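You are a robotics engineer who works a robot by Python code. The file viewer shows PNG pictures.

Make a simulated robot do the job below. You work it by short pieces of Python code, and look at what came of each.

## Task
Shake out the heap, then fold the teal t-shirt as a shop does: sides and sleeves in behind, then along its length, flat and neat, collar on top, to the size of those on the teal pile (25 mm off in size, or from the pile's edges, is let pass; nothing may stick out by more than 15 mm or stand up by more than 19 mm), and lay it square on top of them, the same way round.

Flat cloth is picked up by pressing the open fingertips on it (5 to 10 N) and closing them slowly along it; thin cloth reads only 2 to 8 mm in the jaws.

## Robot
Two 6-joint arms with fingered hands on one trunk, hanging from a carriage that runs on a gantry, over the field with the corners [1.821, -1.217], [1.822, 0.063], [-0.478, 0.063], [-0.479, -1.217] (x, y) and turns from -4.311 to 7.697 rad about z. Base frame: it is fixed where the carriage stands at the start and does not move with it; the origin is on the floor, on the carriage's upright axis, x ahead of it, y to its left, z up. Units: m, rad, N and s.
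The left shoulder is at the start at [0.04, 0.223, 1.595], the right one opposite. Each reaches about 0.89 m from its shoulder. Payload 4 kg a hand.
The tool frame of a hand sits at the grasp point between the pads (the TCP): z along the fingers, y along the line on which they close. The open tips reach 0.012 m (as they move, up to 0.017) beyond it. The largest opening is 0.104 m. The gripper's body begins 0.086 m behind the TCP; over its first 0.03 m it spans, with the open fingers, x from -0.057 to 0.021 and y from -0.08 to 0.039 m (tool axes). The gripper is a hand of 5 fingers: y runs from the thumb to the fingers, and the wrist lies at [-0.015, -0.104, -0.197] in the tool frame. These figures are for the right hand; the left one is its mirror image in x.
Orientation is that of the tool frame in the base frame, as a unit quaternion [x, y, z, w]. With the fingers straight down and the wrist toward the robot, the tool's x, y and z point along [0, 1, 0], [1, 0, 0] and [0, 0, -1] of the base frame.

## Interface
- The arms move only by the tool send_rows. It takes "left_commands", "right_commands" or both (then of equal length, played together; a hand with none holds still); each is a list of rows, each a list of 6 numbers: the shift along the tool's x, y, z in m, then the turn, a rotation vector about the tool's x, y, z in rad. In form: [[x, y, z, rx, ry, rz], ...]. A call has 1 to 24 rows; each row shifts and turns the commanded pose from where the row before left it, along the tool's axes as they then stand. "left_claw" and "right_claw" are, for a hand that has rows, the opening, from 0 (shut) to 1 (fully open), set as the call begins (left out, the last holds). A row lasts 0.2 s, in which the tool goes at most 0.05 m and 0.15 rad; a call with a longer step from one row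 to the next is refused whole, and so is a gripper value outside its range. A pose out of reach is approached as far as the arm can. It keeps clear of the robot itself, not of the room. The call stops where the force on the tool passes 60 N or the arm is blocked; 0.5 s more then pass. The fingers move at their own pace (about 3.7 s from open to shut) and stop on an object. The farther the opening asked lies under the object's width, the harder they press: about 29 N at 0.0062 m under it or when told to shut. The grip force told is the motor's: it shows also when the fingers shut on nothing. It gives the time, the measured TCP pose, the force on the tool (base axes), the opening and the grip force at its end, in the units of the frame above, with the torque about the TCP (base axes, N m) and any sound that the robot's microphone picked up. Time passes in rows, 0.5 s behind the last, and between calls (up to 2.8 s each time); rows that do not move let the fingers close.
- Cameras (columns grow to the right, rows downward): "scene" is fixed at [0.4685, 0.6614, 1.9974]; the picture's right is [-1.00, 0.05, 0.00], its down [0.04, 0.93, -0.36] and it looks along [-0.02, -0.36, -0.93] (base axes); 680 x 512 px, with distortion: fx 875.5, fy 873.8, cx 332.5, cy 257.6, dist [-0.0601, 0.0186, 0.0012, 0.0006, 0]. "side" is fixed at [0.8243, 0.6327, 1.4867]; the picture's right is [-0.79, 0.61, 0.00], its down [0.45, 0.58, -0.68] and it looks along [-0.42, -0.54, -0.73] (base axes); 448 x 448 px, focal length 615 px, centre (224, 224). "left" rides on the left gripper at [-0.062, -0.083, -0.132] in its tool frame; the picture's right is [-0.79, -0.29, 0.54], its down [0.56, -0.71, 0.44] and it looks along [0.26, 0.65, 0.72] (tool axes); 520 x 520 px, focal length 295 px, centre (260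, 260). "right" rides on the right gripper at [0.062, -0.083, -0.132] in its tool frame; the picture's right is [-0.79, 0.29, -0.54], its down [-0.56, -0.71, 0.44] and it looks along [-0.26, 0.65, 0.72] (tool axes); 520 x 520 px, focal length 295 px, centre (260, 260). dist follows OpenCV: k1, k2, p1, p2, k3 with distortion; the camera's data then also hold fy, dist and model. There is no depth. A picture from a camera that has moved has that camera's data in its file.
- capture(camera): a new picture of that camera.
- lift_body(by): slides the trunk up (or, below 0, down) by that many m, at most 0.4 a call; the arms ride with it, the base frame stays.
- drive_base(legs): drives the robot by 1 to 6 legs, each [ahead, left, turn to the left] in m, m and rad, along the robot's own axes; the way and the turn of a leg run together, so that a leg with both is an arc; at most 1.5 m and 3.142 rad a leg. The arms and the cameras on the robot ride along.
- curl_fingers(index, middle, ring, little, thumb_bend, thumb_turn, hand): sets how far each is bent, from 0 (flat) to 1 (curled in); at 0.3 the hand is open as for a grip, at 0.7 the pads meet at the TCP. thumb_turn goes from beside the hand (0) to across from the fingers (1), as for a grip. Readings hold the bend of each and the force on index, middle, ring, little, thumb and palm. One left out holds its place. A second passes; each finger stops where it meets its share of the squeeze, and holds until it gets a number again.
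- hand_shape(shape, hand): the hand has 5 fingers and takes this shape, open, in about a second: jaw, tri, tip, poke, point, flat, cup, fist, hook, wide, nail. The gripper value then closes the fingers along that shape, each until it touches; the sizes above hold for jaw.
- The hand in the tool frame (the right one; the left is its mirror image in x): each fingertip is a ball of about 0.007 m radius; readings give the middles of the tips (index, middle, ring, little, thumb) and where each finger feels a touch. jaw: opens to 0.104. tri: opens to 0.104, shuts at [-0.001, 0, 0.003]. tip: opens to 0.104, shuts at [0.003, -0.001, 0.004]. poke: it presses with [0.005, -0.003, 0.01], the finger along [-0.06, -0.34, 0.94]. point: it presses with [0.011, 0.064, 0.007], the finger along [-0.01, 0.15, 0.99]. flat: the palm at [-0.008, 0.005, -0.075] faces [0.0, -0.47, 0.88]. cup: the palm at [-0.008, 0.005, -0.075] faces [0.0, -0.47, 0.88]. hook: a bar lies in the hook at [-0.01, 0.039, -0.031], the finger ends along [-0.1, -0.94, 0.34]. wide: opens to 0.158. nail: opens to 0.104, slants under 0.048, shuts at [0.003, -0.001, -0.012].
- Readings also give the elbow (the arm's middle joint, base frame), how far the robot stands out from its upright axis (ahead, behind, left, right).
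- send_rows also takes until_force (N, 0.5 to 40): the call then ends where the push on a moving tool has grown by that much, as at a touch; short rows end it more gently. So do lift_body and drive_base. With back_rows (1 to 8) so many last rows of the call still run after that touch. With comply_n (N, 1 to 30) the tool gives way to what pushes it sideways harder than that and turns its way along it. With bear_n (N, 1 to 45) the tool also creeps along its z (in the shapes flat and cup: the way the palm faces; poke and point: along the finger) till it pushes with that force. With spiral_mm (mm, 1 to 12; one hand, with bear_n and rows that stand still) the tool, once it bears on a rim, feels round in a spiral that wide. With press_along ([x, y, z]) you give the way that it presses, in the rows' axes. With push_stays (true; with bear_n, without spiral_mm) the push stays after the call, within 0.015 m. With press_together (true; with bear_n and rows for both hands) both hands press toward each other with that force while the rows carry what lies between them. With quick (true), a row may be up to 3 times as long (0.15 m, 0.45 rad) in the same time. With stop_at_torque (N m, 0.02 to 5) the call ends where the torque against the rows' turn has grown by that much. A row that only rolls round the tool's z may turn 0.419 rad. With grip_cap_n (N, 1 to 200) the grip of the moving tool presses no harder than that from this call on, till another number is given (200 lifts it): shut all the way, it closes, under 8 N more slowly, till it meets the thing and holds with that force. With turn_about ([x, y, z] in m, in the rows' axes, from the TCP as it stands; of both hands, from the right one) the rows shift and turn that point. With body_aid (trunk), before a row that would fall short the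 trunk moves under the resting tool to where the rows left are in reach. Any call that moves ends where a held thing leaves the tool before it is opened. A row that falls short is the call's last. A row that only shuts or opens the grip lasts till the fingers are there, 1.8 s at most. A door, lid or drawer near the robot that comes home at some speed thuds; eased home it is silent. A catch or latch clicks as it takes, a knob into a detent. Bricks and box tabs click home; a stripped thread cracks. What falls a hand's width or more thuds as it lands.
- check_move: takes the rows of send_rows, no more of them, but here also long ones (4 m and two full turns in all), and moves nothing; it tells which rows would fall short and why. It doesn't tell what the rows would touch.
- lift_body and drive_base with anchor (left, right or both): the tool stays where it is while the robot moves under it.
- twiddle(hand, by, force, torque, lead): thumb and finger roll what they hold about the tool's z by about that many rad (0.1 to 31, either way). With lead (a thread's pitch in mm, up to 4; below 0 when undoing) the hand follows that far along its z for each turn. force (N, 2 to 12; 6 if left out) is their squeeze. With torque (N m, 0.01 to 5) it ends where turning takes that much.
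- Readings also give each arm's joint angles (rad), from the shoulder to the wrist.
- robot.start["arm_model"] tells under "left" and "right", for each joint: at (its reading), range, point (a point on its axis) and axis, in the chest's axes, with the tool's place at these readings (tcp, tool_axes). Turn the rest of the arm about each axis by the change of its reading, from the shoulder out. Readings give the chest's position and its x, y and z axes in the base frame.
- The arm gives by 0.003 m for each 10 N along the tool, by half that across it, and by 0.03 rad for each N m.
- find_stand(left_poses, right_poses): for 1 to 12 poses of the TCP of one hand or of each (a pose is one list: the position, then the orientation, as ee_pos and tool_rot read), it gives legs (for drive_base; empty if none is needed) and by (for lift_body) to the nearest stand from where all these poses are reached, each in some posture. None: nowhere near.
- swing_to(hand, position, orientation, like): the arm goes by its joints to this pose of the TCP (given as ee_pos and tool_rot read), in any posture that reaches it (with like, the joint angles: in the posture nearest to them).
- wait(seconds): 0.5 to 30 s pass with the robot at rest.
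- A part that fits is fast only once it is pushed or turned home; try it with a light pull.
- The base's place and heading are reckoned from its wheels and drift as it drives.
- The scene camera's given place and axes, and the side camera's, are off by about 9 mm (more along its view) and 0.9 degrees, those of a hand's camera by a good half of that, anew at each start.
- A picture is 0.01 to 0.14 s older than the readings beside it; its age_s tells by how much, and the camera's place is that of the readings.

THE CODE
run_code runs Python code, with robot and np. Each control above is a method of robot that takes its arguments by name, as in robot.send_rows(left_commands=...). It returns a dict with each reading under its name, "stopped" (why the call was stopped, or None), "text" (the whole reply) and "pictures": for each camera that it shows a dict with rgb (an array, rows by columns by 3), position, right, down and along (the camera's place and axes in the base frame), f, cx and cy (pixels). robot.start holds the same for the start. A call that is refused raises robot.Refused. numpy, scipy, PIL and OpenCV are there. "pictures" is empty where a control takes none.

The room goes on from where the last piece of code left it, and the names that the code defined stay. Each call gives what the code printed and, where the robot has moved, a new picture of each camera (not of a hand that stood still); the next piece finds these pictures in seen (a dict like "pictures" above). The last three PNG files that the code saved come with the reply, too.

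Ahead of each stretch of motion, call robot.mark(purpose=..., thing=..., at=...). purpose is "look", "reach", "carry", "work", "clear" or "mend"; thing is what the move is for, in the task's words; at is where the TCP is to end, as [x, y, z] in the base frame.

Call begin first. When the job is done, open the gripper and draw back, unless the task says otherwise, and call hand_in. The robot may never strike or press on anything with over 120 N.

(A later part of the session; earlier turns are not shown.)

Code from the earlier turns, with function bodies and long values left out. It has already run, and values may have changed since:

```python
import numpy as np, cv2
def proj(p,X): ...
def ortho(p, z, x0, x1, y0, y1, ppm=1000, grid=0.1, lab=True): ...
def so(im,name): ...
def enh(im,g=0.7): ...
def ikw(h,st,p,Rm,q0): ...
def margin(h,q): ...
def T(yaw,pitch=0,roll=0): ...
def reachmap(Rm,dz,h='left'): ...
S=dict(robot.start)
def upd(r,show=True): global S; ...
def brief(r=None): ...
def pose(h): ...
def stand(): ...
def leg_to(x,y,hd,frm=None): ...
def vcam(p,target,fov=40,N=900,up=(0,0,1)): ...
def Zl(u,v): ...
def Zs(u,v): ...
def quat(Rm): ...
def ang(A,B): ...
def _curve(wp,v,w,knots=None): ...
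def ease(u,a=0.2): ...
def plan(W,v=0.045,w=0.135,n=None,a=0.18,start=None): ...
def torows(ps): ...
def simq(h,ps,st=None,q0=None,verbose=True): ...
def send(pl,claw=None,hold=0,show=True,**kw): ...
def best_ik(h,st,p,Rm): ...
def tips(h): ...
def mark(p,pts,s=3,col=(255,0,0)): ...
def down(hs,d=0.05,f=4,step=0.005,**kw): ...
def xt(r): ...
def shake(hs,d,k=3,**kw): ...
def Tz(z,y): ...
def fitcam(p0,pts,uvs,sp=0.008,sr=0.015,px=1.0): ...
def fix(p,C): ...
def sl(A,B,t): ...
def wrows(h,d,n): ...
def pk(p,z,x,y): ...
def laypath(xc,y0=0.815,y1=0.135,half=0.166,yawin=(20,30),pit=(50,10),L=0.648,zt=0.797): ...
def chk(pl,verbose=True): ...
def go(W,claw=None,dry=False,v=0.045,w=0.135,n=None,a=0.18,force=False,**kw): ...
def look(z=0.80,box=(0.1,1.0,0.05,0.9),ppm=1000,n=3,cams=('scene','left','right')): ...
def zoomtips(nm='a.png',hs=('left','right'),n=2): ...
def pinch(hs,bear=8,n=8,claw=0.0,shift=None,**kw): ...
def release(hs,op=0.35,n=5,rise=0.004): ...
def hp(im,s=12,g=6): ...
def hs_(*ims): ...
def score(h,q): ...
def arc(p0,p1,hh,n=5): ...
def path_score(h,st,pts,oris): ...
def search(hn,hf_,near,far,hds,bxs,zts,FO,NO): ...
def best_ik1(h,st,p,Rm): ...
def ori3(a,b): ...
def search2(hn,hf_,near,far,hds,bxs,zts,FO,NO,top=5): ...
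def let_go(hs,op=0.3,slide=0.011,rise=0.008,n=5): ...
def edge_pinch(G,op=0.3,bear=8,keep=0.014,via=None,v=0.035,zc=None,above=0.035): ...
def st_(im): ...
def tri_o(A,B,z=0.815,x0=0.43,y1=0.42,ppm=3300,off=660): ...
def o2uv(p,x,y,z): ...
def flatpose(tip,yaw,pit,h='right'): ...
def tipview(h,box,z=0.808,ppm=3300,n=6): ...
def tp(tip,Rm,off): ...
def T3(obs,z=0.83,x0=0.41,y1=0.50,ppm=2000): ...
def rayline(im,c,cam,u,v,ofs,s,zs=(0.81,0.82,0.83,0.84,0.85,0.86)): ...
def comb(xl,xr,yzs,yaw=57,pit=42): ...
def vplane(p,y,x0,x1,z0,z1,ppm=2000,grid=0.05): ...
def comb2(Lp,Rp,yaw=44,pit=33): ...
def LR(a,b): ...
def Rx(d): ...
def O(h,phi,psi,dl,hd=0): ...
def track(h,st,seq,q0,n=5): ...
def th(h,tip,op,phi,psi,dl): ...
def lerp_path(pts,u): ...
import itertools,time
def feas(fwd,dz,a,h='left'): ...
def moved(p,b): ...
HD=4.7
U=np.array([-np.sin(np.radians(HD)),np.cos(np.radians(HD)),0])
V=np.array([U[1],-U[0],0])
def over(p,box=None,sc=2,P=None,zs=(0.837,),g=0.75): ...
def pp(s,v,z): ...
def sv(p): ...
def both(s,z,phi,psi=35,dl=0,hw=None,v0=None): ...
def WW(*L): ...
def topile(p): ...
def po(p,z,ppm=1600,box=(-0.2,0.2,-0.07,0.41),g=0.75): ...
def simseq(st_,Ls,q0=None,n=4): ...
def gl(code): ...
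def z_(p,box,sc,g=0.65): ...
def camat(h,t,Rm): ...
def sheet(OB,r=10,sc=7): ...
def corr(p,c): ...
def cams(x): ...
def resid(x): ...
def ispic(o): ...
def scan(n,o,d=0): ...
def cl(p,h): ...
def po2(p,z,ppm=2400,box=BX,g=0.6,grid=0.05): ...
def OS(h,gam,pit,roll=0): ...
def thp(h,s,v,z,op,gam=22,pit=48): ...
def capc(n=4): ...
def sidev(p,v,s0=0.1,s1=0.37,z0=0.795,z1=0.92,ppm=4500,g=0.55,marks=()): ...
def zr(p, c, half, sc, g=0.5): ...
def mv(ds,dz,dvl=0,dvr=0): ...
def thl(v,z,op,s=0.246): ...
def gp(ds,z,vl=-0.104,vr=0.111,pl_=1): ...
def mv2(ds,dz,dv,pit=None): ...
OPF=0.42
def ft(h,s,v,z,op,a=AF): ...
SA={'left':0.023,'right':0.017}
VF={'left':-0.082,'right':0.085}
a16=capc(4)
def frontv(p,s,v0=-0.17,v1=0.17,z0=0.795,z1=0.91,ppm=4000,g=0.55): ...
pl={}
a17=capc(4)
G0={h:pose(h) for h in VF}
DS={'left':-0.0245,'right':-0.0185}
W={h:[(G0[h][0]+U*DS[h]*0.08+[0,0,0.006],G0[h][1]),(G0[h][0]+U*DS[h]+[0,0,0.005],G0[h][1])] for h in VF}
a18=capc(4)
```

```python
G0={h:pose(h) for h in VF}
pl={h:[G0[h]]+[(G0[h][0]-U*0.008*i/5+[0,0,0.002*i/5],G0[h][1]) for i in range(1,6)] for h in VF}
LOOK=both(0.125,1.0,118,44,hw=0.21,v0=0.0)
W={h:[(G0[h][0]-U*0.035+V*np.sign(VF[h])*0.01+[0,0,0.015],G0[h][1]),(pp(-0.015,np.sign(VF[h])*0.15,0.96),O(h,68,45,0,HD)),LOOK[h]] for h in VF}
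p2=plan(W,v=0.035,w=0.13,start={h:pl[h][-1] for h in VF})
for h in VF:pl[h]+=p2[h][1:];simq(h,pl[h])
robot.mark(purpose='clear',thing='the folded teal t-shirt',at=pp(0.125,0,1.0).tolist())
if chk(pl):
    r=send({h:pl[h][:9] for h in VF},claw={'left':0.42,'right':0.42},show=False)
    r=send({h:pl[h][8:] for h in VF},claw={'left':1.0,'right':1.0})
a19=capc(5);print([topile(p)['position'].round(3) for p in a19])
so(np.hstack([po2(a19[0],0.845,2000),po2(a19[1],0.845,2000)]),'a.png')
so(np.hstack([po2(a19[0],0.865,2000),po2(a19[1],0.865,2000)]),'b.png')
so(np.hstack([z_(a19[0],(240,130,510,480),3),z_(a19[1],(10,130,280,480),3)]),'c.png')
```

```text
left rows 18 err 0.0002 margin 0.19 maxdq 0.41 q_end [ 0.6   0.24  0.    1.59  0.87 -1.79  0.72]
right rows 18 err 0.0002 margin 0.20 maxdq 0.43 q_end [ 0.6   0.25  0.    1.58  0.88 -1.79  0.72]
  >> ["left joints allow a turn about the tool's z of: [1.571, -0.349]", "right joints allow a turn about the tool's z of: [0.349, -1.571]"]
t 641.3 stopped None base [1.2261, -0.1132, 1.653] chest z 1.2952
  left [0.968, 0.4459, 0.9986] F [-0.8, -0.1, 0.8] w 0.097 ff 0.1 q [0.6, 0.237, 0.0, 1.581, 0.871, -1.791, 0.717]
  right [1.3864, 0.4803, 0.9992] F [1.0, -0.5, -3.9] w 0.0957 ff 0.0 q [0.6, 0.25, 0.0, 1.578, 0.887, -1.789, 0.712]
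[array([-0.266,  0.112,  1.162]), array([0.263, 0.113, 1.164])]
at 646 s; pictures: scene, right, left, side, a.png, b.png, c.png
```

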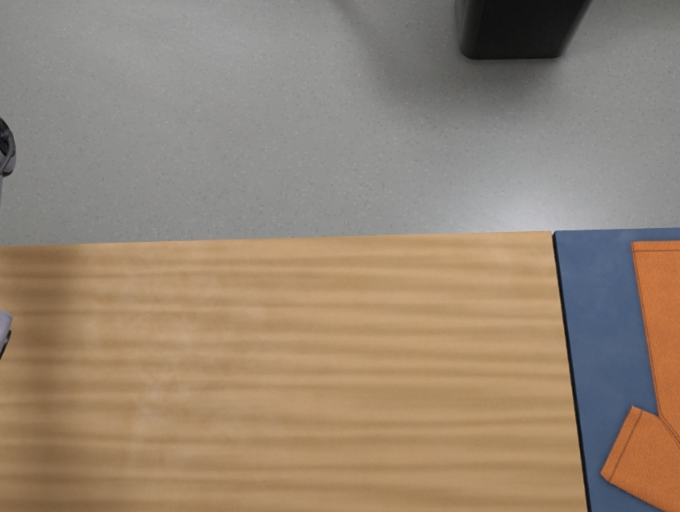

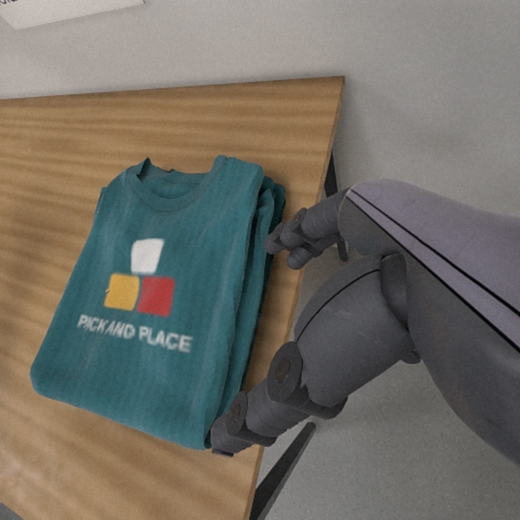

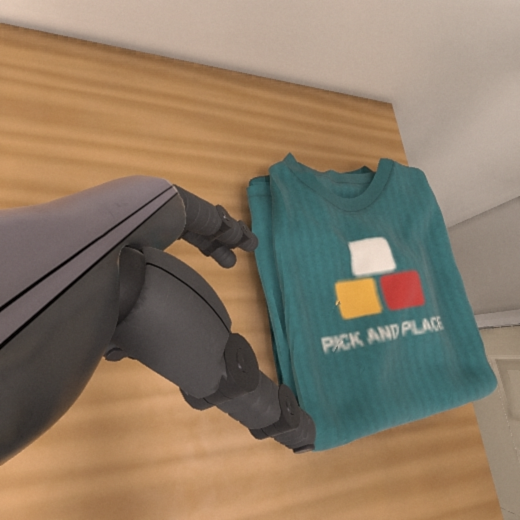

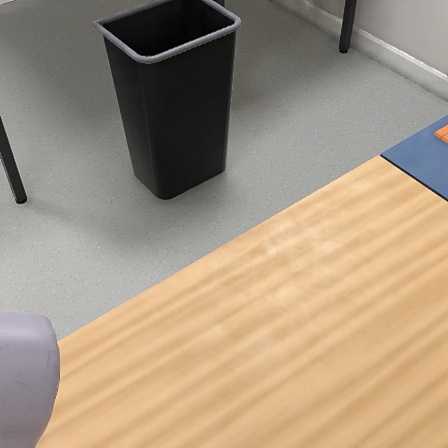

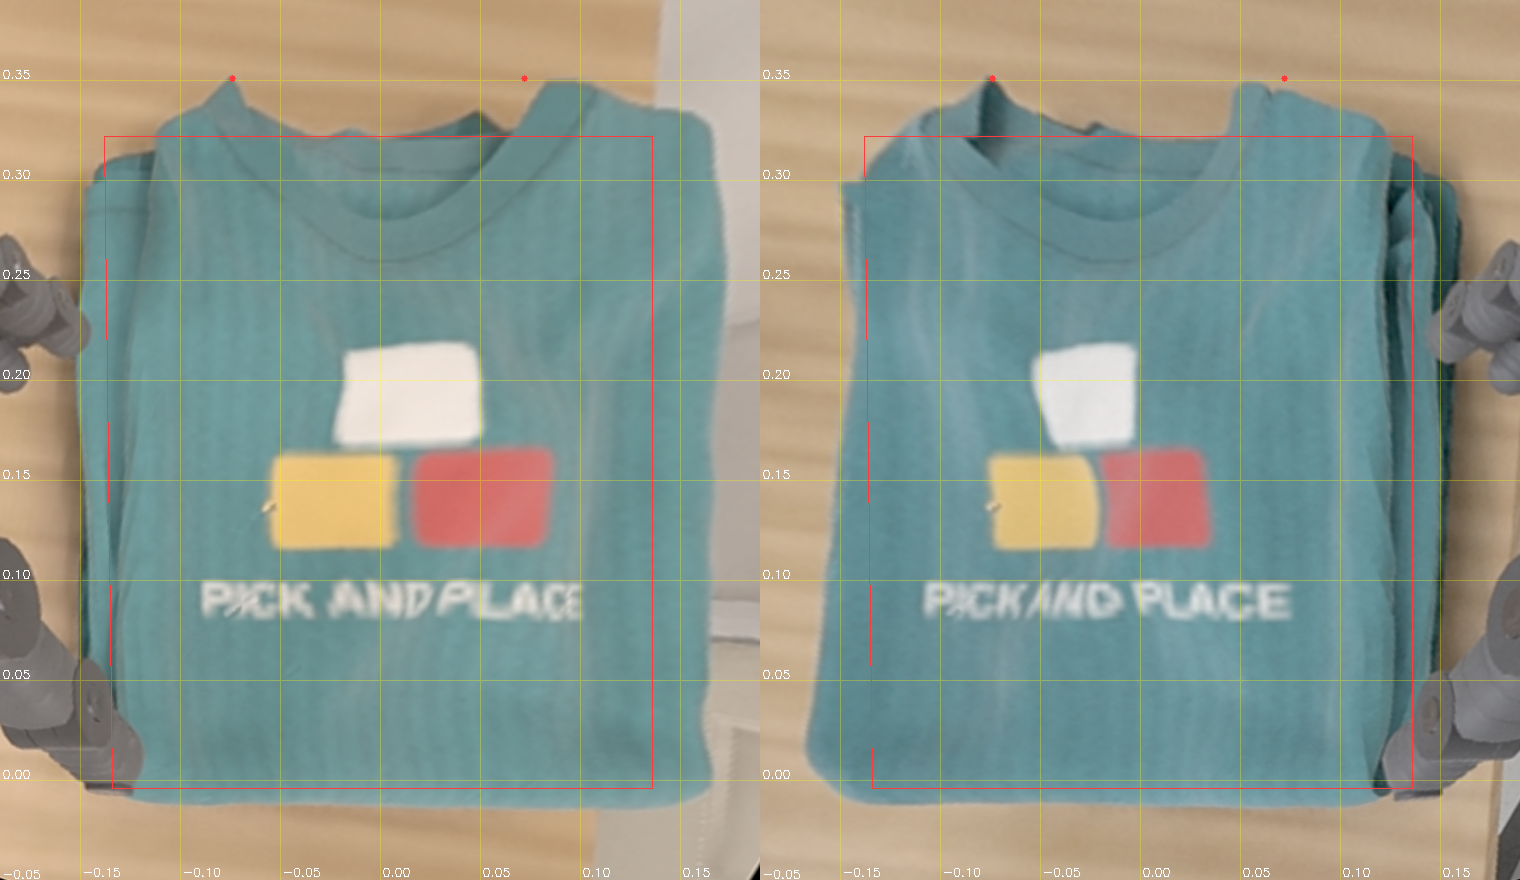

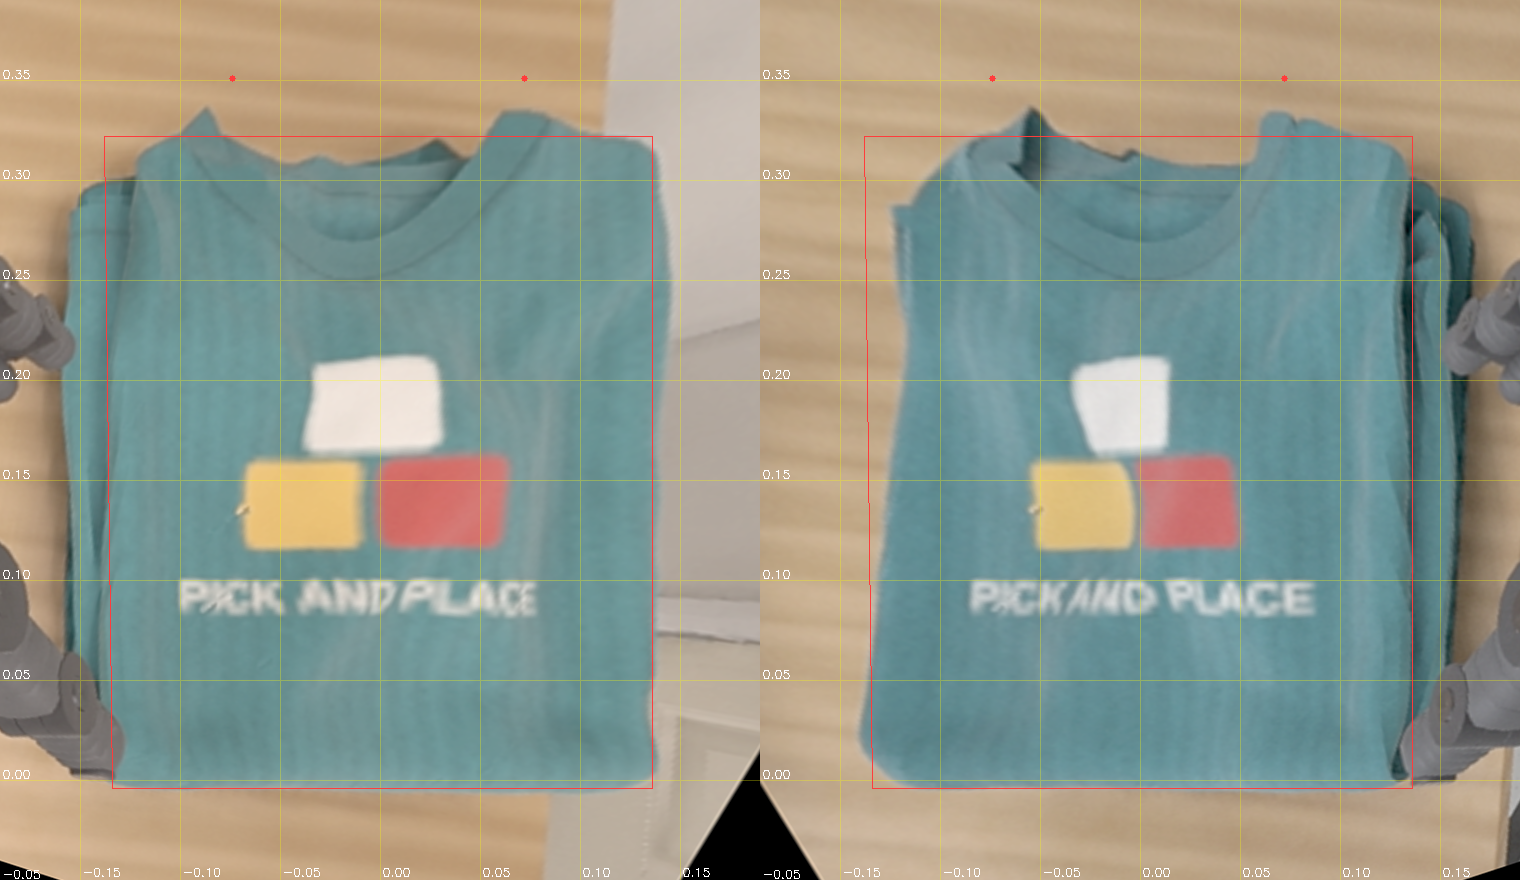

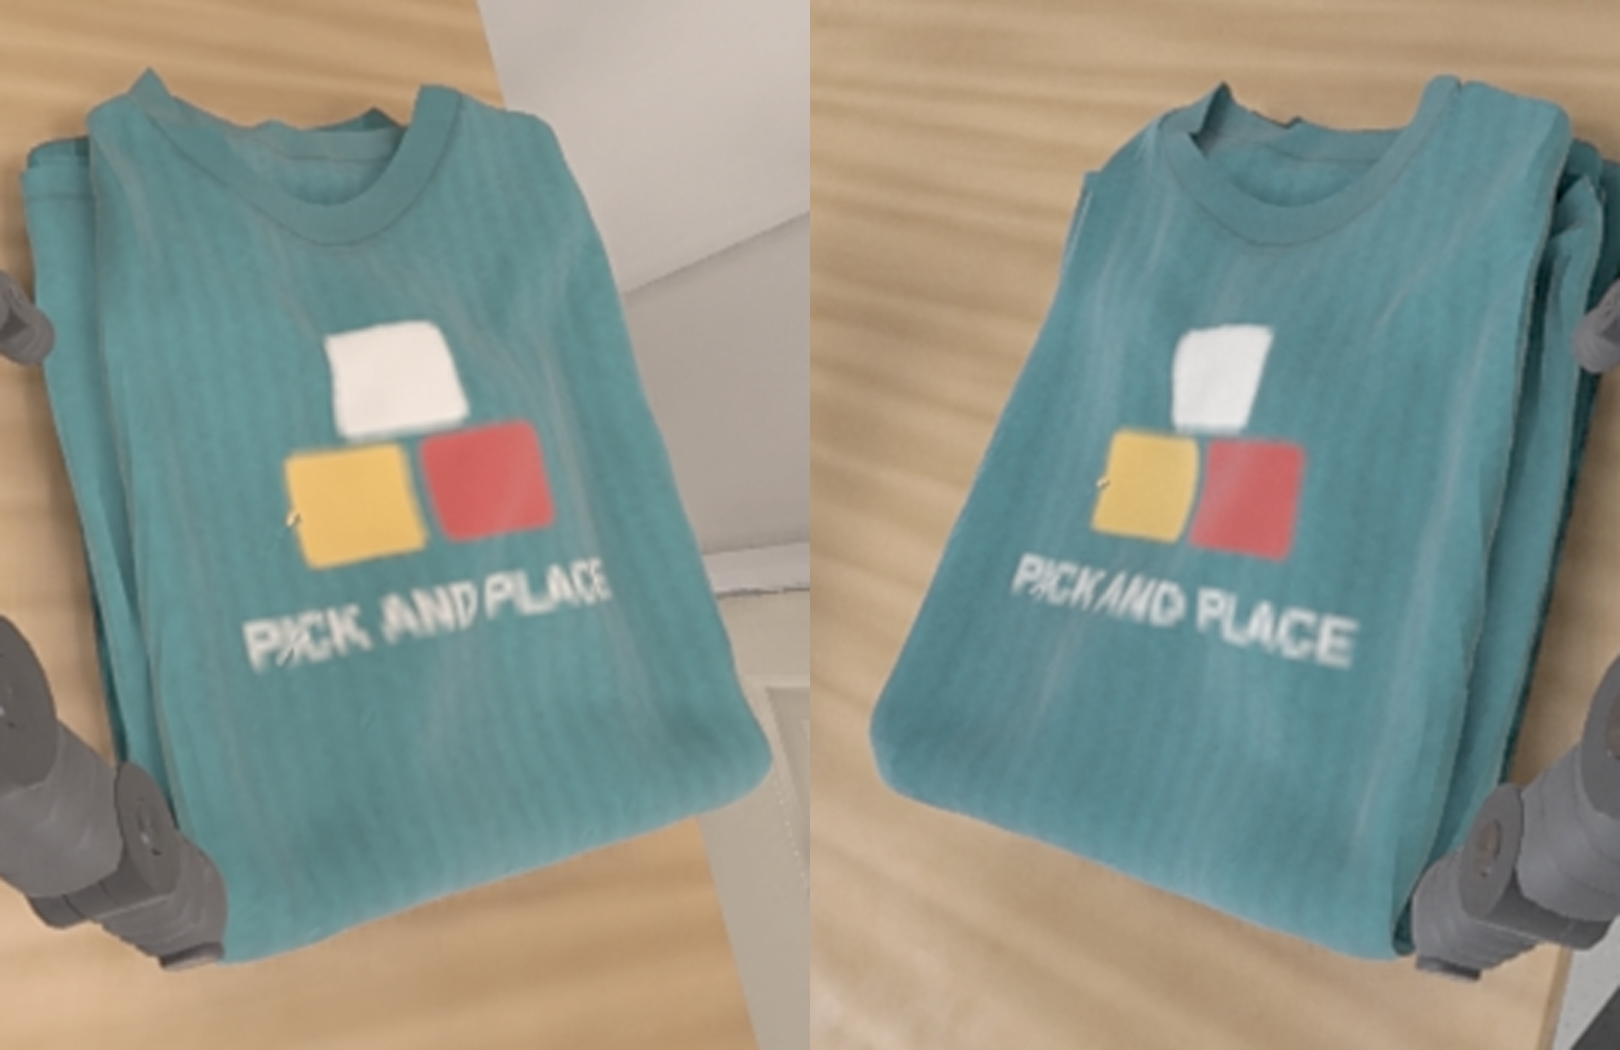

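```python
from scipy.ndimage import gaussian_filter,median_filter
def hmap(pair,box=(-0.16,0.16,-0.02,0.36),ppm=1000,zs=np.arange(0.835,0.895,0.001),sig=(0.8,5),win=7,P1=0.035):
    G=[]
    for p in pair:
        q=topile(p);g=np.log(np.array(p['rgb'],np.float32).mean(2)+5);G.append((q,g))
    x0,x1,y0,y1=box;Wd=int((x1-x0)*ppm);H=int((y1-y0)*ppm)
    X,Y=np.meshgrid(x0+(np.arange(Wd)+.5)/ppm,y1-(np.arange(H)+.5)/ppm);C=[]
    for z in zs:
        I=[]
        for q,g in G:
            uv=proj(q,np.stack([X.ravel(),Y.ravel(),np.full(X.size,z)],1))
            im=cv2.remap(g,uv[:,0].reshape(H,Wd).astype(np.float32),uv[:,1].reshape(H,Wd).astype(np.float32),cv2.INTER_CUBIC,borderMode=cv2.BORDER_REPLICATE)
            im=cv2.GaussianBlur(im,(0,0),sig[0],sigmaY=1.5)-cv2.GaussianBlur(im,(0,0),sig[1]);I.append(im/np.sqrt(cv2.GaussianBlur(im*im,(0,0),3)+1e-5))
        f=lambda a:cv2.GaussianBlur(a,(0,0),win*0.6,sigmaY=win)
        C.append(1-f(I[0]*I[1])/np.sqrt(f(I[0]**2)*f(I[1]**2)))
    C=np.stack(C,2)[::2,::2];K=len(zs);D=np.abs(np.arange(K)[:,None]-np.arange(K)[None]);Pen=np.minimum(P1*D**1.5*3,3)
    Sg=np.zeros_like(C)
    for ax in(0,1):
        for rev in(False,True):
            A=np.moveaxis(C,ax,0);A=A[::-1] if rev else A;Lr=np.empty_like(A);Lr[0]=A[0]
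            for i in range(1,len(A)):
                m=(Lr[i-1][:,:,None]+Pen[None]*(2 if ax==0 else 1)).min(1);Lr[i]=A[i]+m-m.min(1,keepdims=True)
            Lr=Lr[::-1] if rev else Lr;Sg+=np.moveaxis(Lr,0,ax)
    k=Sg.argmin(2);return median_filter(zs[k],5),1-np.take_along_axis(C,k[:,:,None],2)[:,:,0]
def showh(Z,Q,box=(-0.16,0.16,-0.02,0.36)):
    im=cv2.applyColorMap(np.clip((Z-0.84)/0.05*255,0,255).astype(np.uint8),cv2.COLORMAP_JET)[:,:,::-1]
    im=(im*np.clip(Q[:,:,None]*1.5+0.2,0.25,1)).astype(np.uint8);im=cv2.resize(im,None,fx=5,fy=5,interpolation=cv2.INTER_NEAREST).copy()
    for v in np.arange(-0.12,0.13,0.03):
        for s in np.arange(0.01,0.34,0.03):
            i=int((box[3]-s)*500);j=int((v-box[0])*500);cv2.putText(im,'%d'%round((Z[i,j]-0.8)*1000),(j*5-10,i*5+5),0,0.5,(255,255,255),2);cv2.putText(im,'%d'%round((Z[i,j]-0.8)*1000),(j*5-10,i*5+5),0,0.5,(0,0,0),1)
    return im
a19=capc(12)
t0=time.time();Z,Q=hmap(a19);print(time.time()-t0)
so(showh(Z,Q),'a.png')
```

```text
1.694535732269287
at 658 s; pictures: a.png
```

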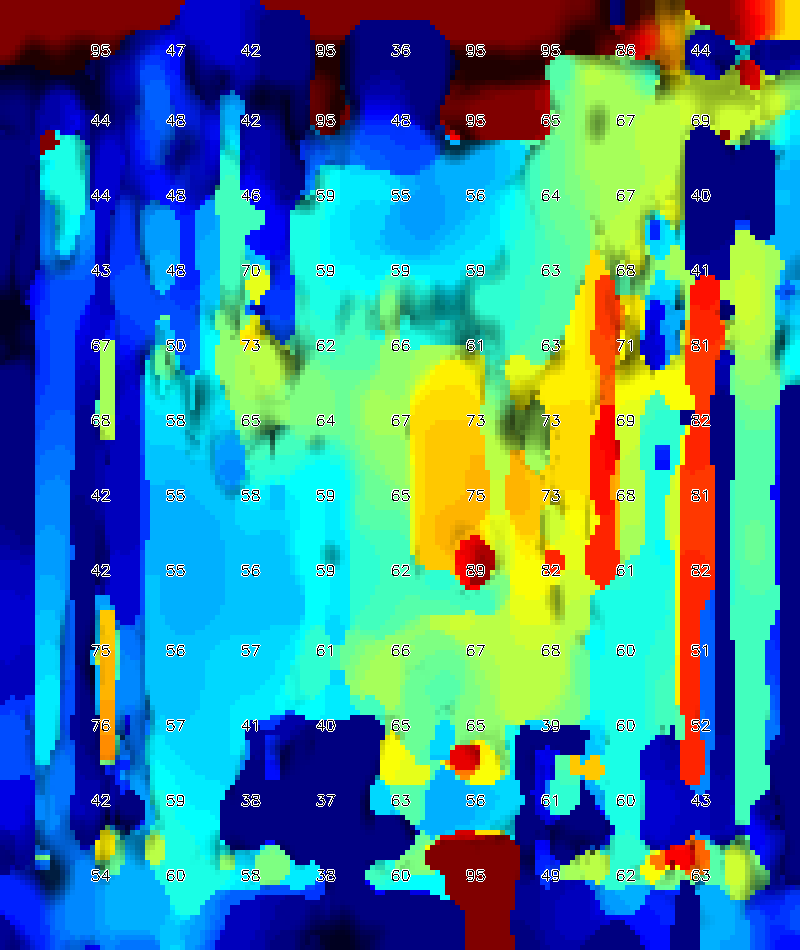

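```python
def fp(h,s,v,z,gam,pit=25): return flatpose(pp(s,v,z),HD+gam if h=='left' else 180+HD-gam,pit,h)
st=stand()
PR=[(0.305,0.04,35),(0.21,0.0,30),(0.06,0.03,25)]
for fw in (0,0.05,0.10,0.14):
    s_=(st[0]+U[0]*fw,st[1]+U[1]*fw,st[2],st[3]);out=[]
    for s,v,g in PR:
        sc,qs=path_score('right',s_,[fp('right',s,v,z,g)[0] for z in(0.91,0.855)],[fp('right',s,v,0.9,g)[1]]*2);out.append(round(float(sc),2))
    o2=[]
    for a_ in [(90,60,0),(90,70,0),(90,80,0)]:
        sc,qs=path_score('left',s_,[pp(0.2,-0.17,0.89),pp(0.2,-0.135,0.85)],[O('left',*a_,HD)]*2);o2.append(round(float(sc),2))
    print(fw,out,o2)
for s,v,g in PR:
    p,Rm=fp('right',s,v,0.862,g);print(sv(p).round(3),'cam',sv(p+Rm@[0.062,-0.083,-0.132]).round(3),'wrist',sv(p+Rm@[-0.015,-0.104,-0.197]).round(3),'palm',sv(p+Rm@[-0.008,0.005,-0.075]).round(3))
```

```text
0 [-0.5, 0.08, 0.19] [0.08, 0.0, -0.07]
0.05 [0.14, 0.07, 0.2] [0.06, -0.02, -0.11]
0.1 [0.14, 0.05, 0.21] [0.04, -0.05, -0.15]
0.14 [0.13, 0.03, 0.22] [0.03, -0.09, -0.2]
[0.238 0.101 0.8  ] cam [0.112 0.172 0.885] wrist [0.149 0.255 0.935] palm [0.229 0.127 0.87 ]
[0.149 0.066 0.8  ] cam [0.029 0.149 0.885] wrist [0.073 0.227 0.935] palm [0.142 0.094 0.87 ]
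[0.005 0.101 0.8  ] cam [-0.107  0.194  0.885] wrist [-0.057  0.269  0.935] palm [0.    0.129 0.87 ]
at 658 s; pictures: none, as the robot has not moved
```

```python
def strip(p,z,v0,v1,g=0.55):
    q=topile(p);q['rgb']=enh(p['rgb'],g);ppm=3000;s0,s1=-0.02,0.36
    im=ortho(q,z,v0,v1,s0,s1,ppm=ppm,grid=0).copy()
    m=im.astype(float);m=np.clip((m-m.mean())*1.8+128,0,255).astype(np.uint8)
    for s in np.arange(0,0.36,0.05):
        for v in np.arange(np.ceil(v0*100-1e-6)/100,v1,0.01):cv2.circle(m,(int((v-v0)*ppm),int((s1-s)*ppm)),2,(255,255,0) if round(v*100)%5 else (255,0,0),-1)
        cv2.putText(m,'%.2f'%s,(2,int((s1-s)*ppm)-5),0,0.45,(255,255,255),1)
    return m
so(np.hstack([strip(a19[0],0.846,-0.17,-0.08),strip(a19[0],0.857,-0.17,-0.08),strip(a19[1],0.857,-0.17,-0.08),strip(a19[0],0.864,0.08,0.17),strip(a19[1],0.864,0.08,0.17),strip(a19[1],0.846,0.08,0.17)]),'a.png')
```

```text
at 658 s; pictures: a.png
```

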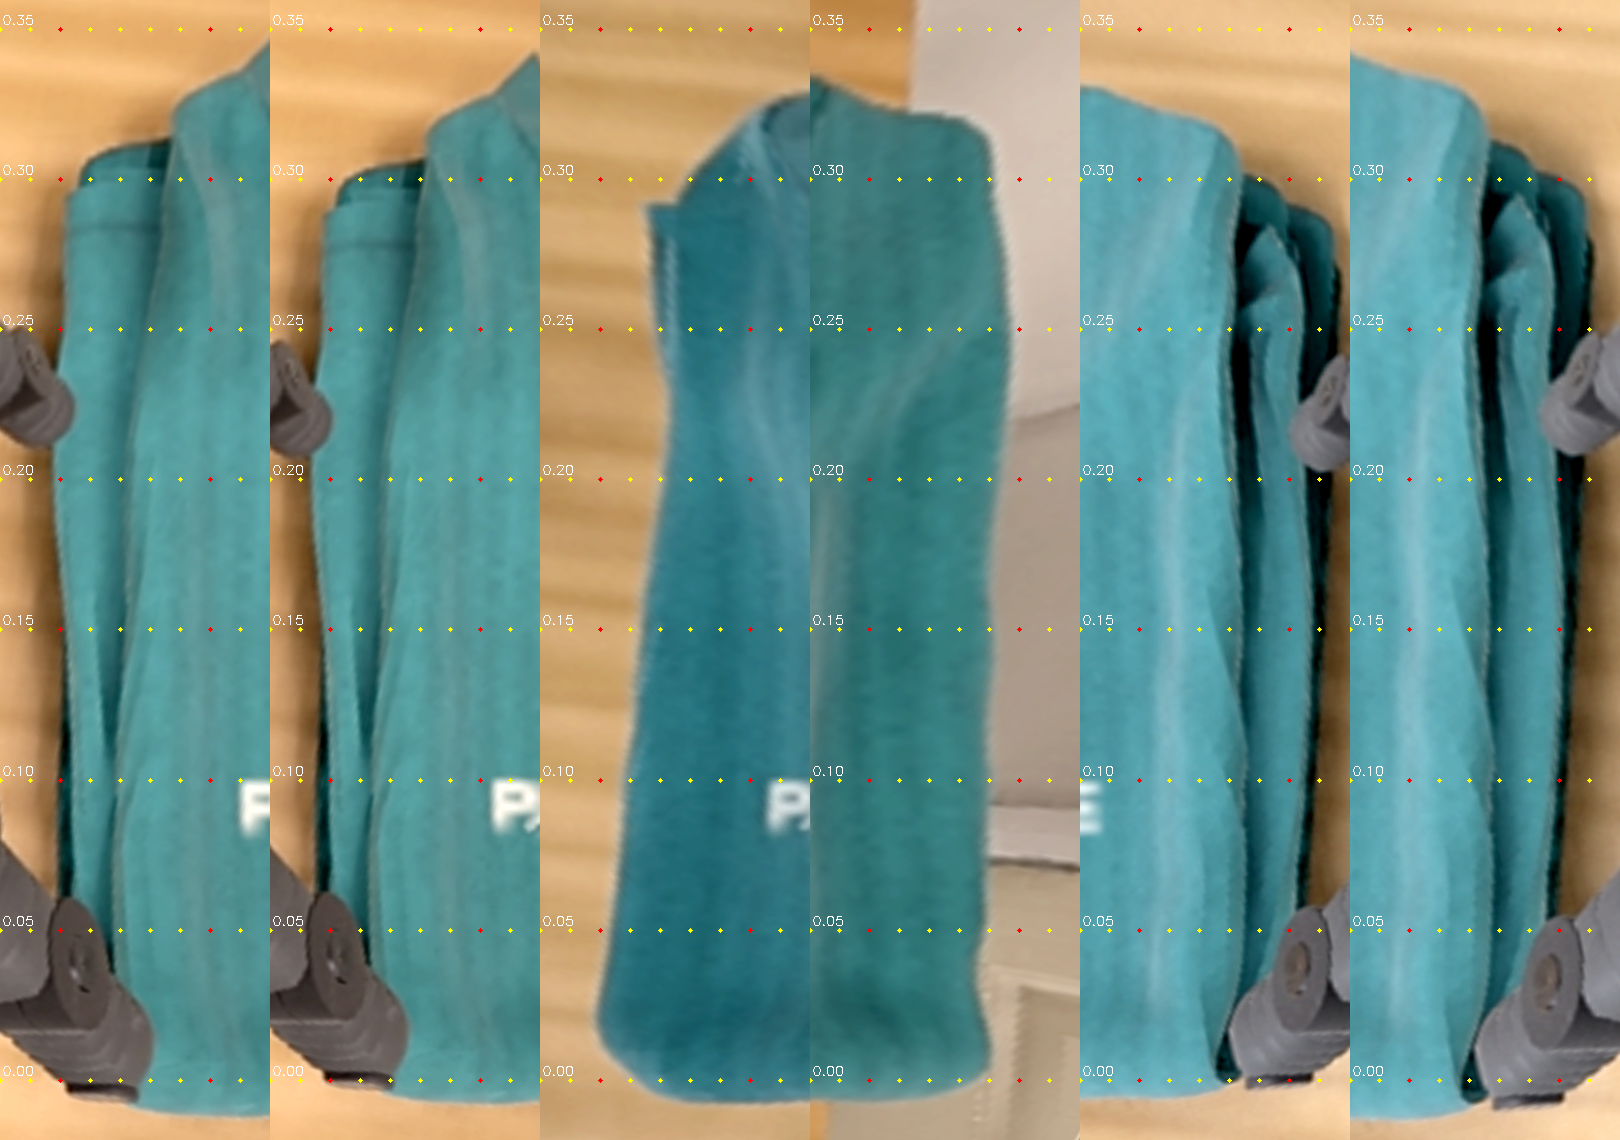

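```python
st=stand();SG={'left':-1,'right':1}
for fw in (0,0.04,0.08):
    s_=(st[0]+U[0]*fw,st[1]+U[1]*fw,st[2],st[3])
    seq=[{h:thp(h,s,SG[h]*v,z,0.45,g,p) for h in SG} for s,v,z,g,p in [(0.12,0.19,0.95,35,5),(0.11,0.17,0.89,22,30),(0.11,0.145,0.853,20,36),(0.11,0.113,0.853,20,36),(0.215,0.15,0.86,20,36),(0.215,0.113,0.853,20,36),(0.215,0.113,0.855,20,20),(0.215,0.113,0.855,20,6),(0.215,0.125,0.86,20,1),(0.215,0.14,0.89,20,10)]]
    print(fw);simseq(s_,[both(0.125+fw,1.0,118,44,hw=0.21,v0=0),both(0.125,0.98,90,25,20,hw=0.2,v0=0)]+seq)
```

```text
0
left [np.float64(0.21), np.float64(0.5), np.float64(0.14), np.float64(0.34), np.float64(0.31), np.float64(0.24), -1, np.float64(0.02), -1, np.float64(-0.29), np.float64(-0.26), -1] [ 2.97  0.1   0.    0.03  1.79 -2.01 -3.  ]
right [np.float64(0.21), np.float64(0.51), np.float64(0.15), np.float64(0.35), np.float64(0.32), np.float64(0.25), -1, np.float64(0.02), -1, np.float64(-0.29), np.float64(-0.27), -1] [ 2.97  0.13  0.    0.03  1.87 -2.01 -3.  ]
0.04
left [np.float64(0.21), np.float64(0.55), np.float64(0.14), np.float64(0.37), np.float64(0.33), np.float64(0.25), np.float64(0.47), np.float64(0.4), np.float64(0.3), np.float64(0.21), np.float64(0.19), np.float64(0.28)] [ 0.71 -0.05  0.    1.15  0.71 -1.52 -1.11]
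right [np.float64(0.21), np.float64(0.55), np.float64(0.15), np.float64(0.38), np.float64(0.35), np.float64(0.26), np.float64(0.48), np.float64(0.41), np.float64(0.31), np.float64(0.22), np.float64(0.2), np.float64(0.29)] [ 0.71 -0.04  0.    1.15  0.72 -1.52 -1.11]
0.08
left [np.float64(0.21), np.float64(0.61), np.float64(0.14), np.float64(0.4), np.float64(0.36), np.float64(0.26), np.float64(0.31), np.float64(0.23), np.float64(0.12), np.float64(0.01), np.float64(0.17), np.float64(0.09)] [ 0.57 -0.06  0.    1.39  0.7  -1.6  -1.04]
right [np.float64(0.21), np.float64(0.61), np.float64(0.16), np.float64(0.42), np.float64(0.38), np.float64(0.28), np.float64(0.32), np.float64(0.24), np.float64(0.13), np.float64(0.02), np.float64(0.18), np.float64(0.11)] [ 0.57 -0.04  0.    1.39  0.71 -1.6  -1.04]
at 658 s; pictures: none, as the robot has not moved
```

```python
robot.mark(purpose='work',thing='the folded teal t-shirt: tuck the lower half in at the sides',at=pp(0.12,0,0.88).tolist())
r=upd(robot.drive_base(legs=[[0.055,0,0]]),False)
def tk(s,v,z,op=0.45,g=20,p=36): 
    f=lambda a,h:a[h] if isinstance(a,dict) else a
    return {h:thp(h,f(s,h),SG[h]*f(v,h),f(z,h),f(op,h),g,f(p,h)) for h in SG}
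W=WW(both(0.16,0.985,90,25,20,hw=0.2,v0=0),tk(0.115,0.185,0.92,g=28,p=18),tk(0.11,0.152,0.868))
r=go(W,claw={'left':0.45,'right':0.45},v=0.03,w=0.135)
for h in SG:print(h,np.array([sv(t) for t in tips(h)]).round(3).tolist())
a20=capc(4);print([topile(p)['position'].round(3) for p in a20])
kw=dict(s0=-0.03,s1=0.22,z0=0.795,z1=0.905,ppm=4500)
so(np.vstack([sidev(a20[0],-0.14,**kw),sidev(a20[1],0.143,**kw)]),'a.png')
```

```text
left rows 19 err 0.0001 margin 0.22 maxdq 0.18 q_end [ 0.21  0.22  0.    1.67  1.39 -1.33 -1.15]
right rows 19 err 0.0001 margin 0.22 maxdq 0.18 q_end [ 0.21  0.24  0.    1.67  1.4  -1.32 -1.15]
  >> ["left joints allow a turn about the tool's z of: [1.047, -1.222]", "right joints allow a turn about the tool's z of: [1.396, -1.047]"]
t 665.1 stopped None base [1.2187, -0.0575, 1.655] chest z 1.2952
  left [1.049, 0.4437, 0.8886] F [-0.4, 0.6, 0.4] w 0.047 ff 0.1 q [0.208, 0.215, 0.0, 1.688, 1.377, -1.326, -1.14]
  right [1.3091, 0.4664, 0.8872] F [1.2, -0.5, -2.7] w 0.0461 ff 0.0 q [0.211, 0.236, 0.0, 1.669, 1.407, -1.323, -1.159]
left [[0.117, -0.102, 0.902], [0.135, -0.107, 0.904], [0.127, -0.174, 0.929], [0.139, -0.187, 0.933], [0.107, -0.152, 0.869]]
right [[0.119, 0.102, 0.903], [0.135, 0.11, 0.901], [0.128, 0.175, 0.927], [0.141, 0.188, 0.932], [0.109, 0.153, 0.867]]
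[array([-0.249,  0.006,  0.948]), array([0.251, 0.005, 0.944])]
at 665 s; pictures: scene, right, left, side, a.png
```

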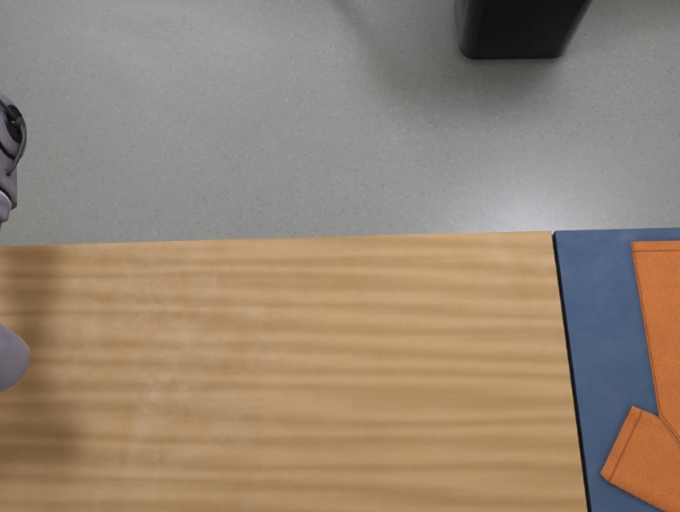

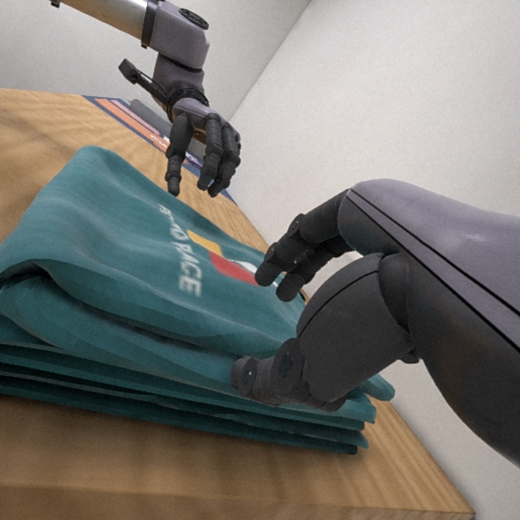

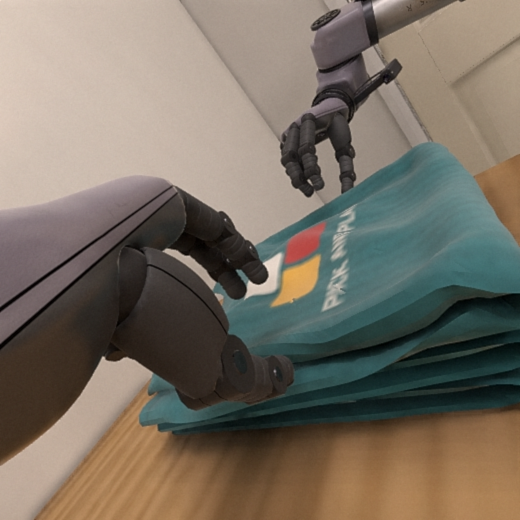

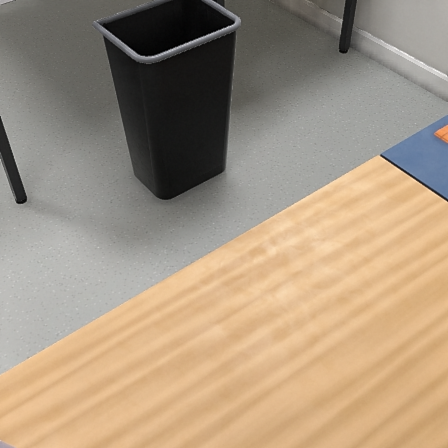

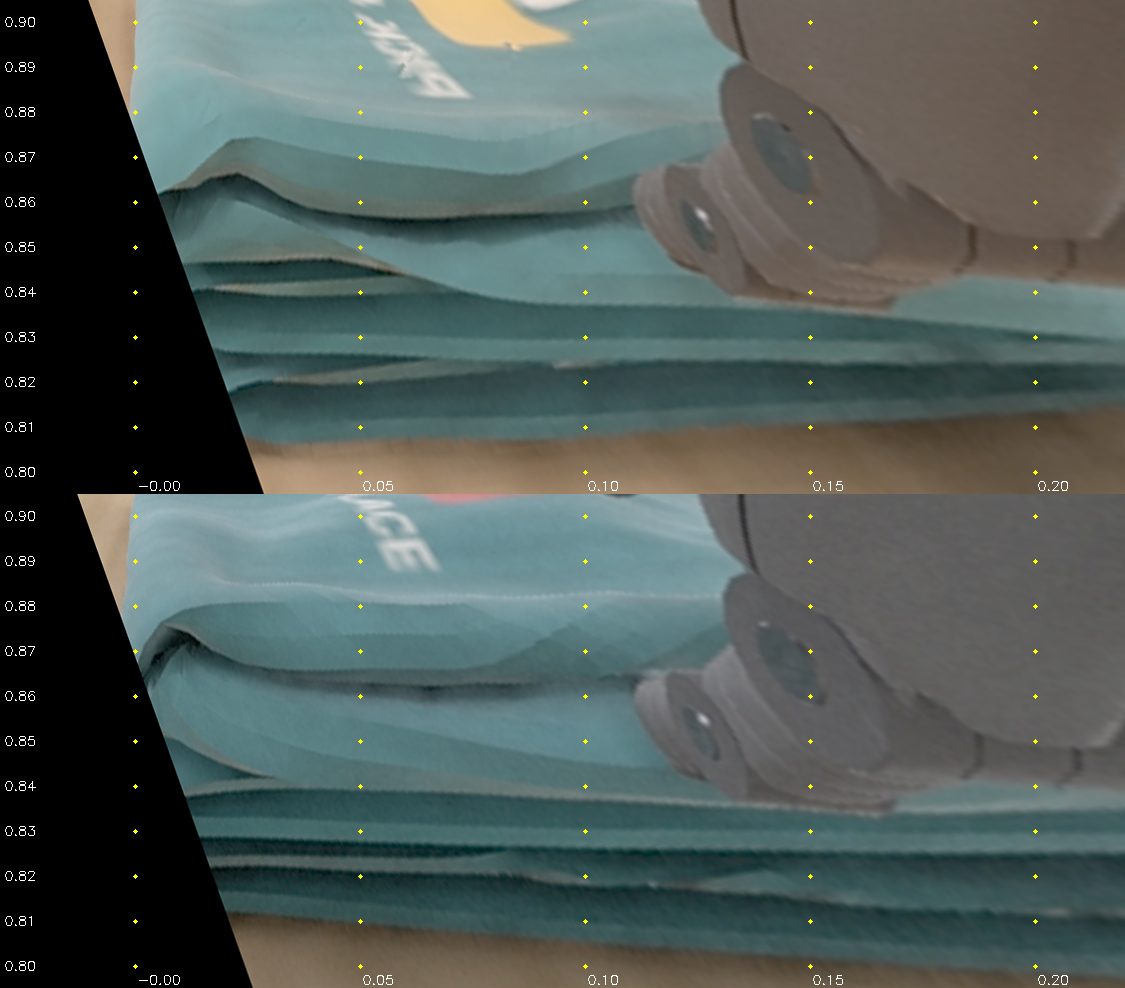

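```python
s1={'left':0.122,'right':0.112}
W=WW(tk(s1,0.145,0.856),tk(s1,0.139,0.853),tk(s1,{'left':0.120,'right':0.114},0.854),tk(s1,{'left':0.121,'right':0.115},0.862),tk({'left':0.135,'right':0.127},0.148,0.872),tk(0.17,0.158,0.878),tk(0.222,0.153,0.872))
r=go(W,v=0.012,a=0.1)
a21=capc(4);print([topile(p)['position'].round(3) for p in a21])
so(np.hstack([zr(a21[0],(390,330),(150,150),2.5),zr(a21[1],(130,330),(150,150),2.5)]),'a.png')
kw=dict(s0=0.08,s1=0.33,z0=0.795,z1=0.905,ppm=4500)
so(np.vstack([sidev(a21[0],-0.14,**kw),sidev(a21[1],0.143,**kw)]),'b.png')
```

```text
left rows 22 err 0.0002 margin 0.52 maxdq 0.07 q_end [ 0.61  0.15  0.    1.11  1.35 -1.35 -1.34]
right rows 22 err 0.0002 margin 0.53 maxdq 0.07 q_end [ 0.6   0.17  0.    1.11  1.37 -1.35 -1.35]
  >> ["left joints allow a turn about the tool's z of: [0.524, -1.571]", "right joints allow a turn about the tool's z of: [1.745, -0.524]"]
t 669.9 stopped None base [1.2187, -0.0575, 1.655] chest z 1.2952
  left [1.0384, 0.5574, 0.8917] F [-0.7, 0.2, 0.4] w 0.047 ff 0.0 q [0.613, 0.154, 0.0, 1.093, 1.363, -1.356, -1.349]
  right [1.3009, 0.5785, 0.8921] F [1.2, -0.2, -2.7] w 0.0462 ff 0.0 q [0.606, 0.166, 0.0, 1.105, 1.37, -1.354, -1.351]
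[array([-0.252,  0.121,  0.951]), array([0.252, 0.118, 0.949])]
at 670 s; pictures: scene, right, left, side, a.png, b.png
```

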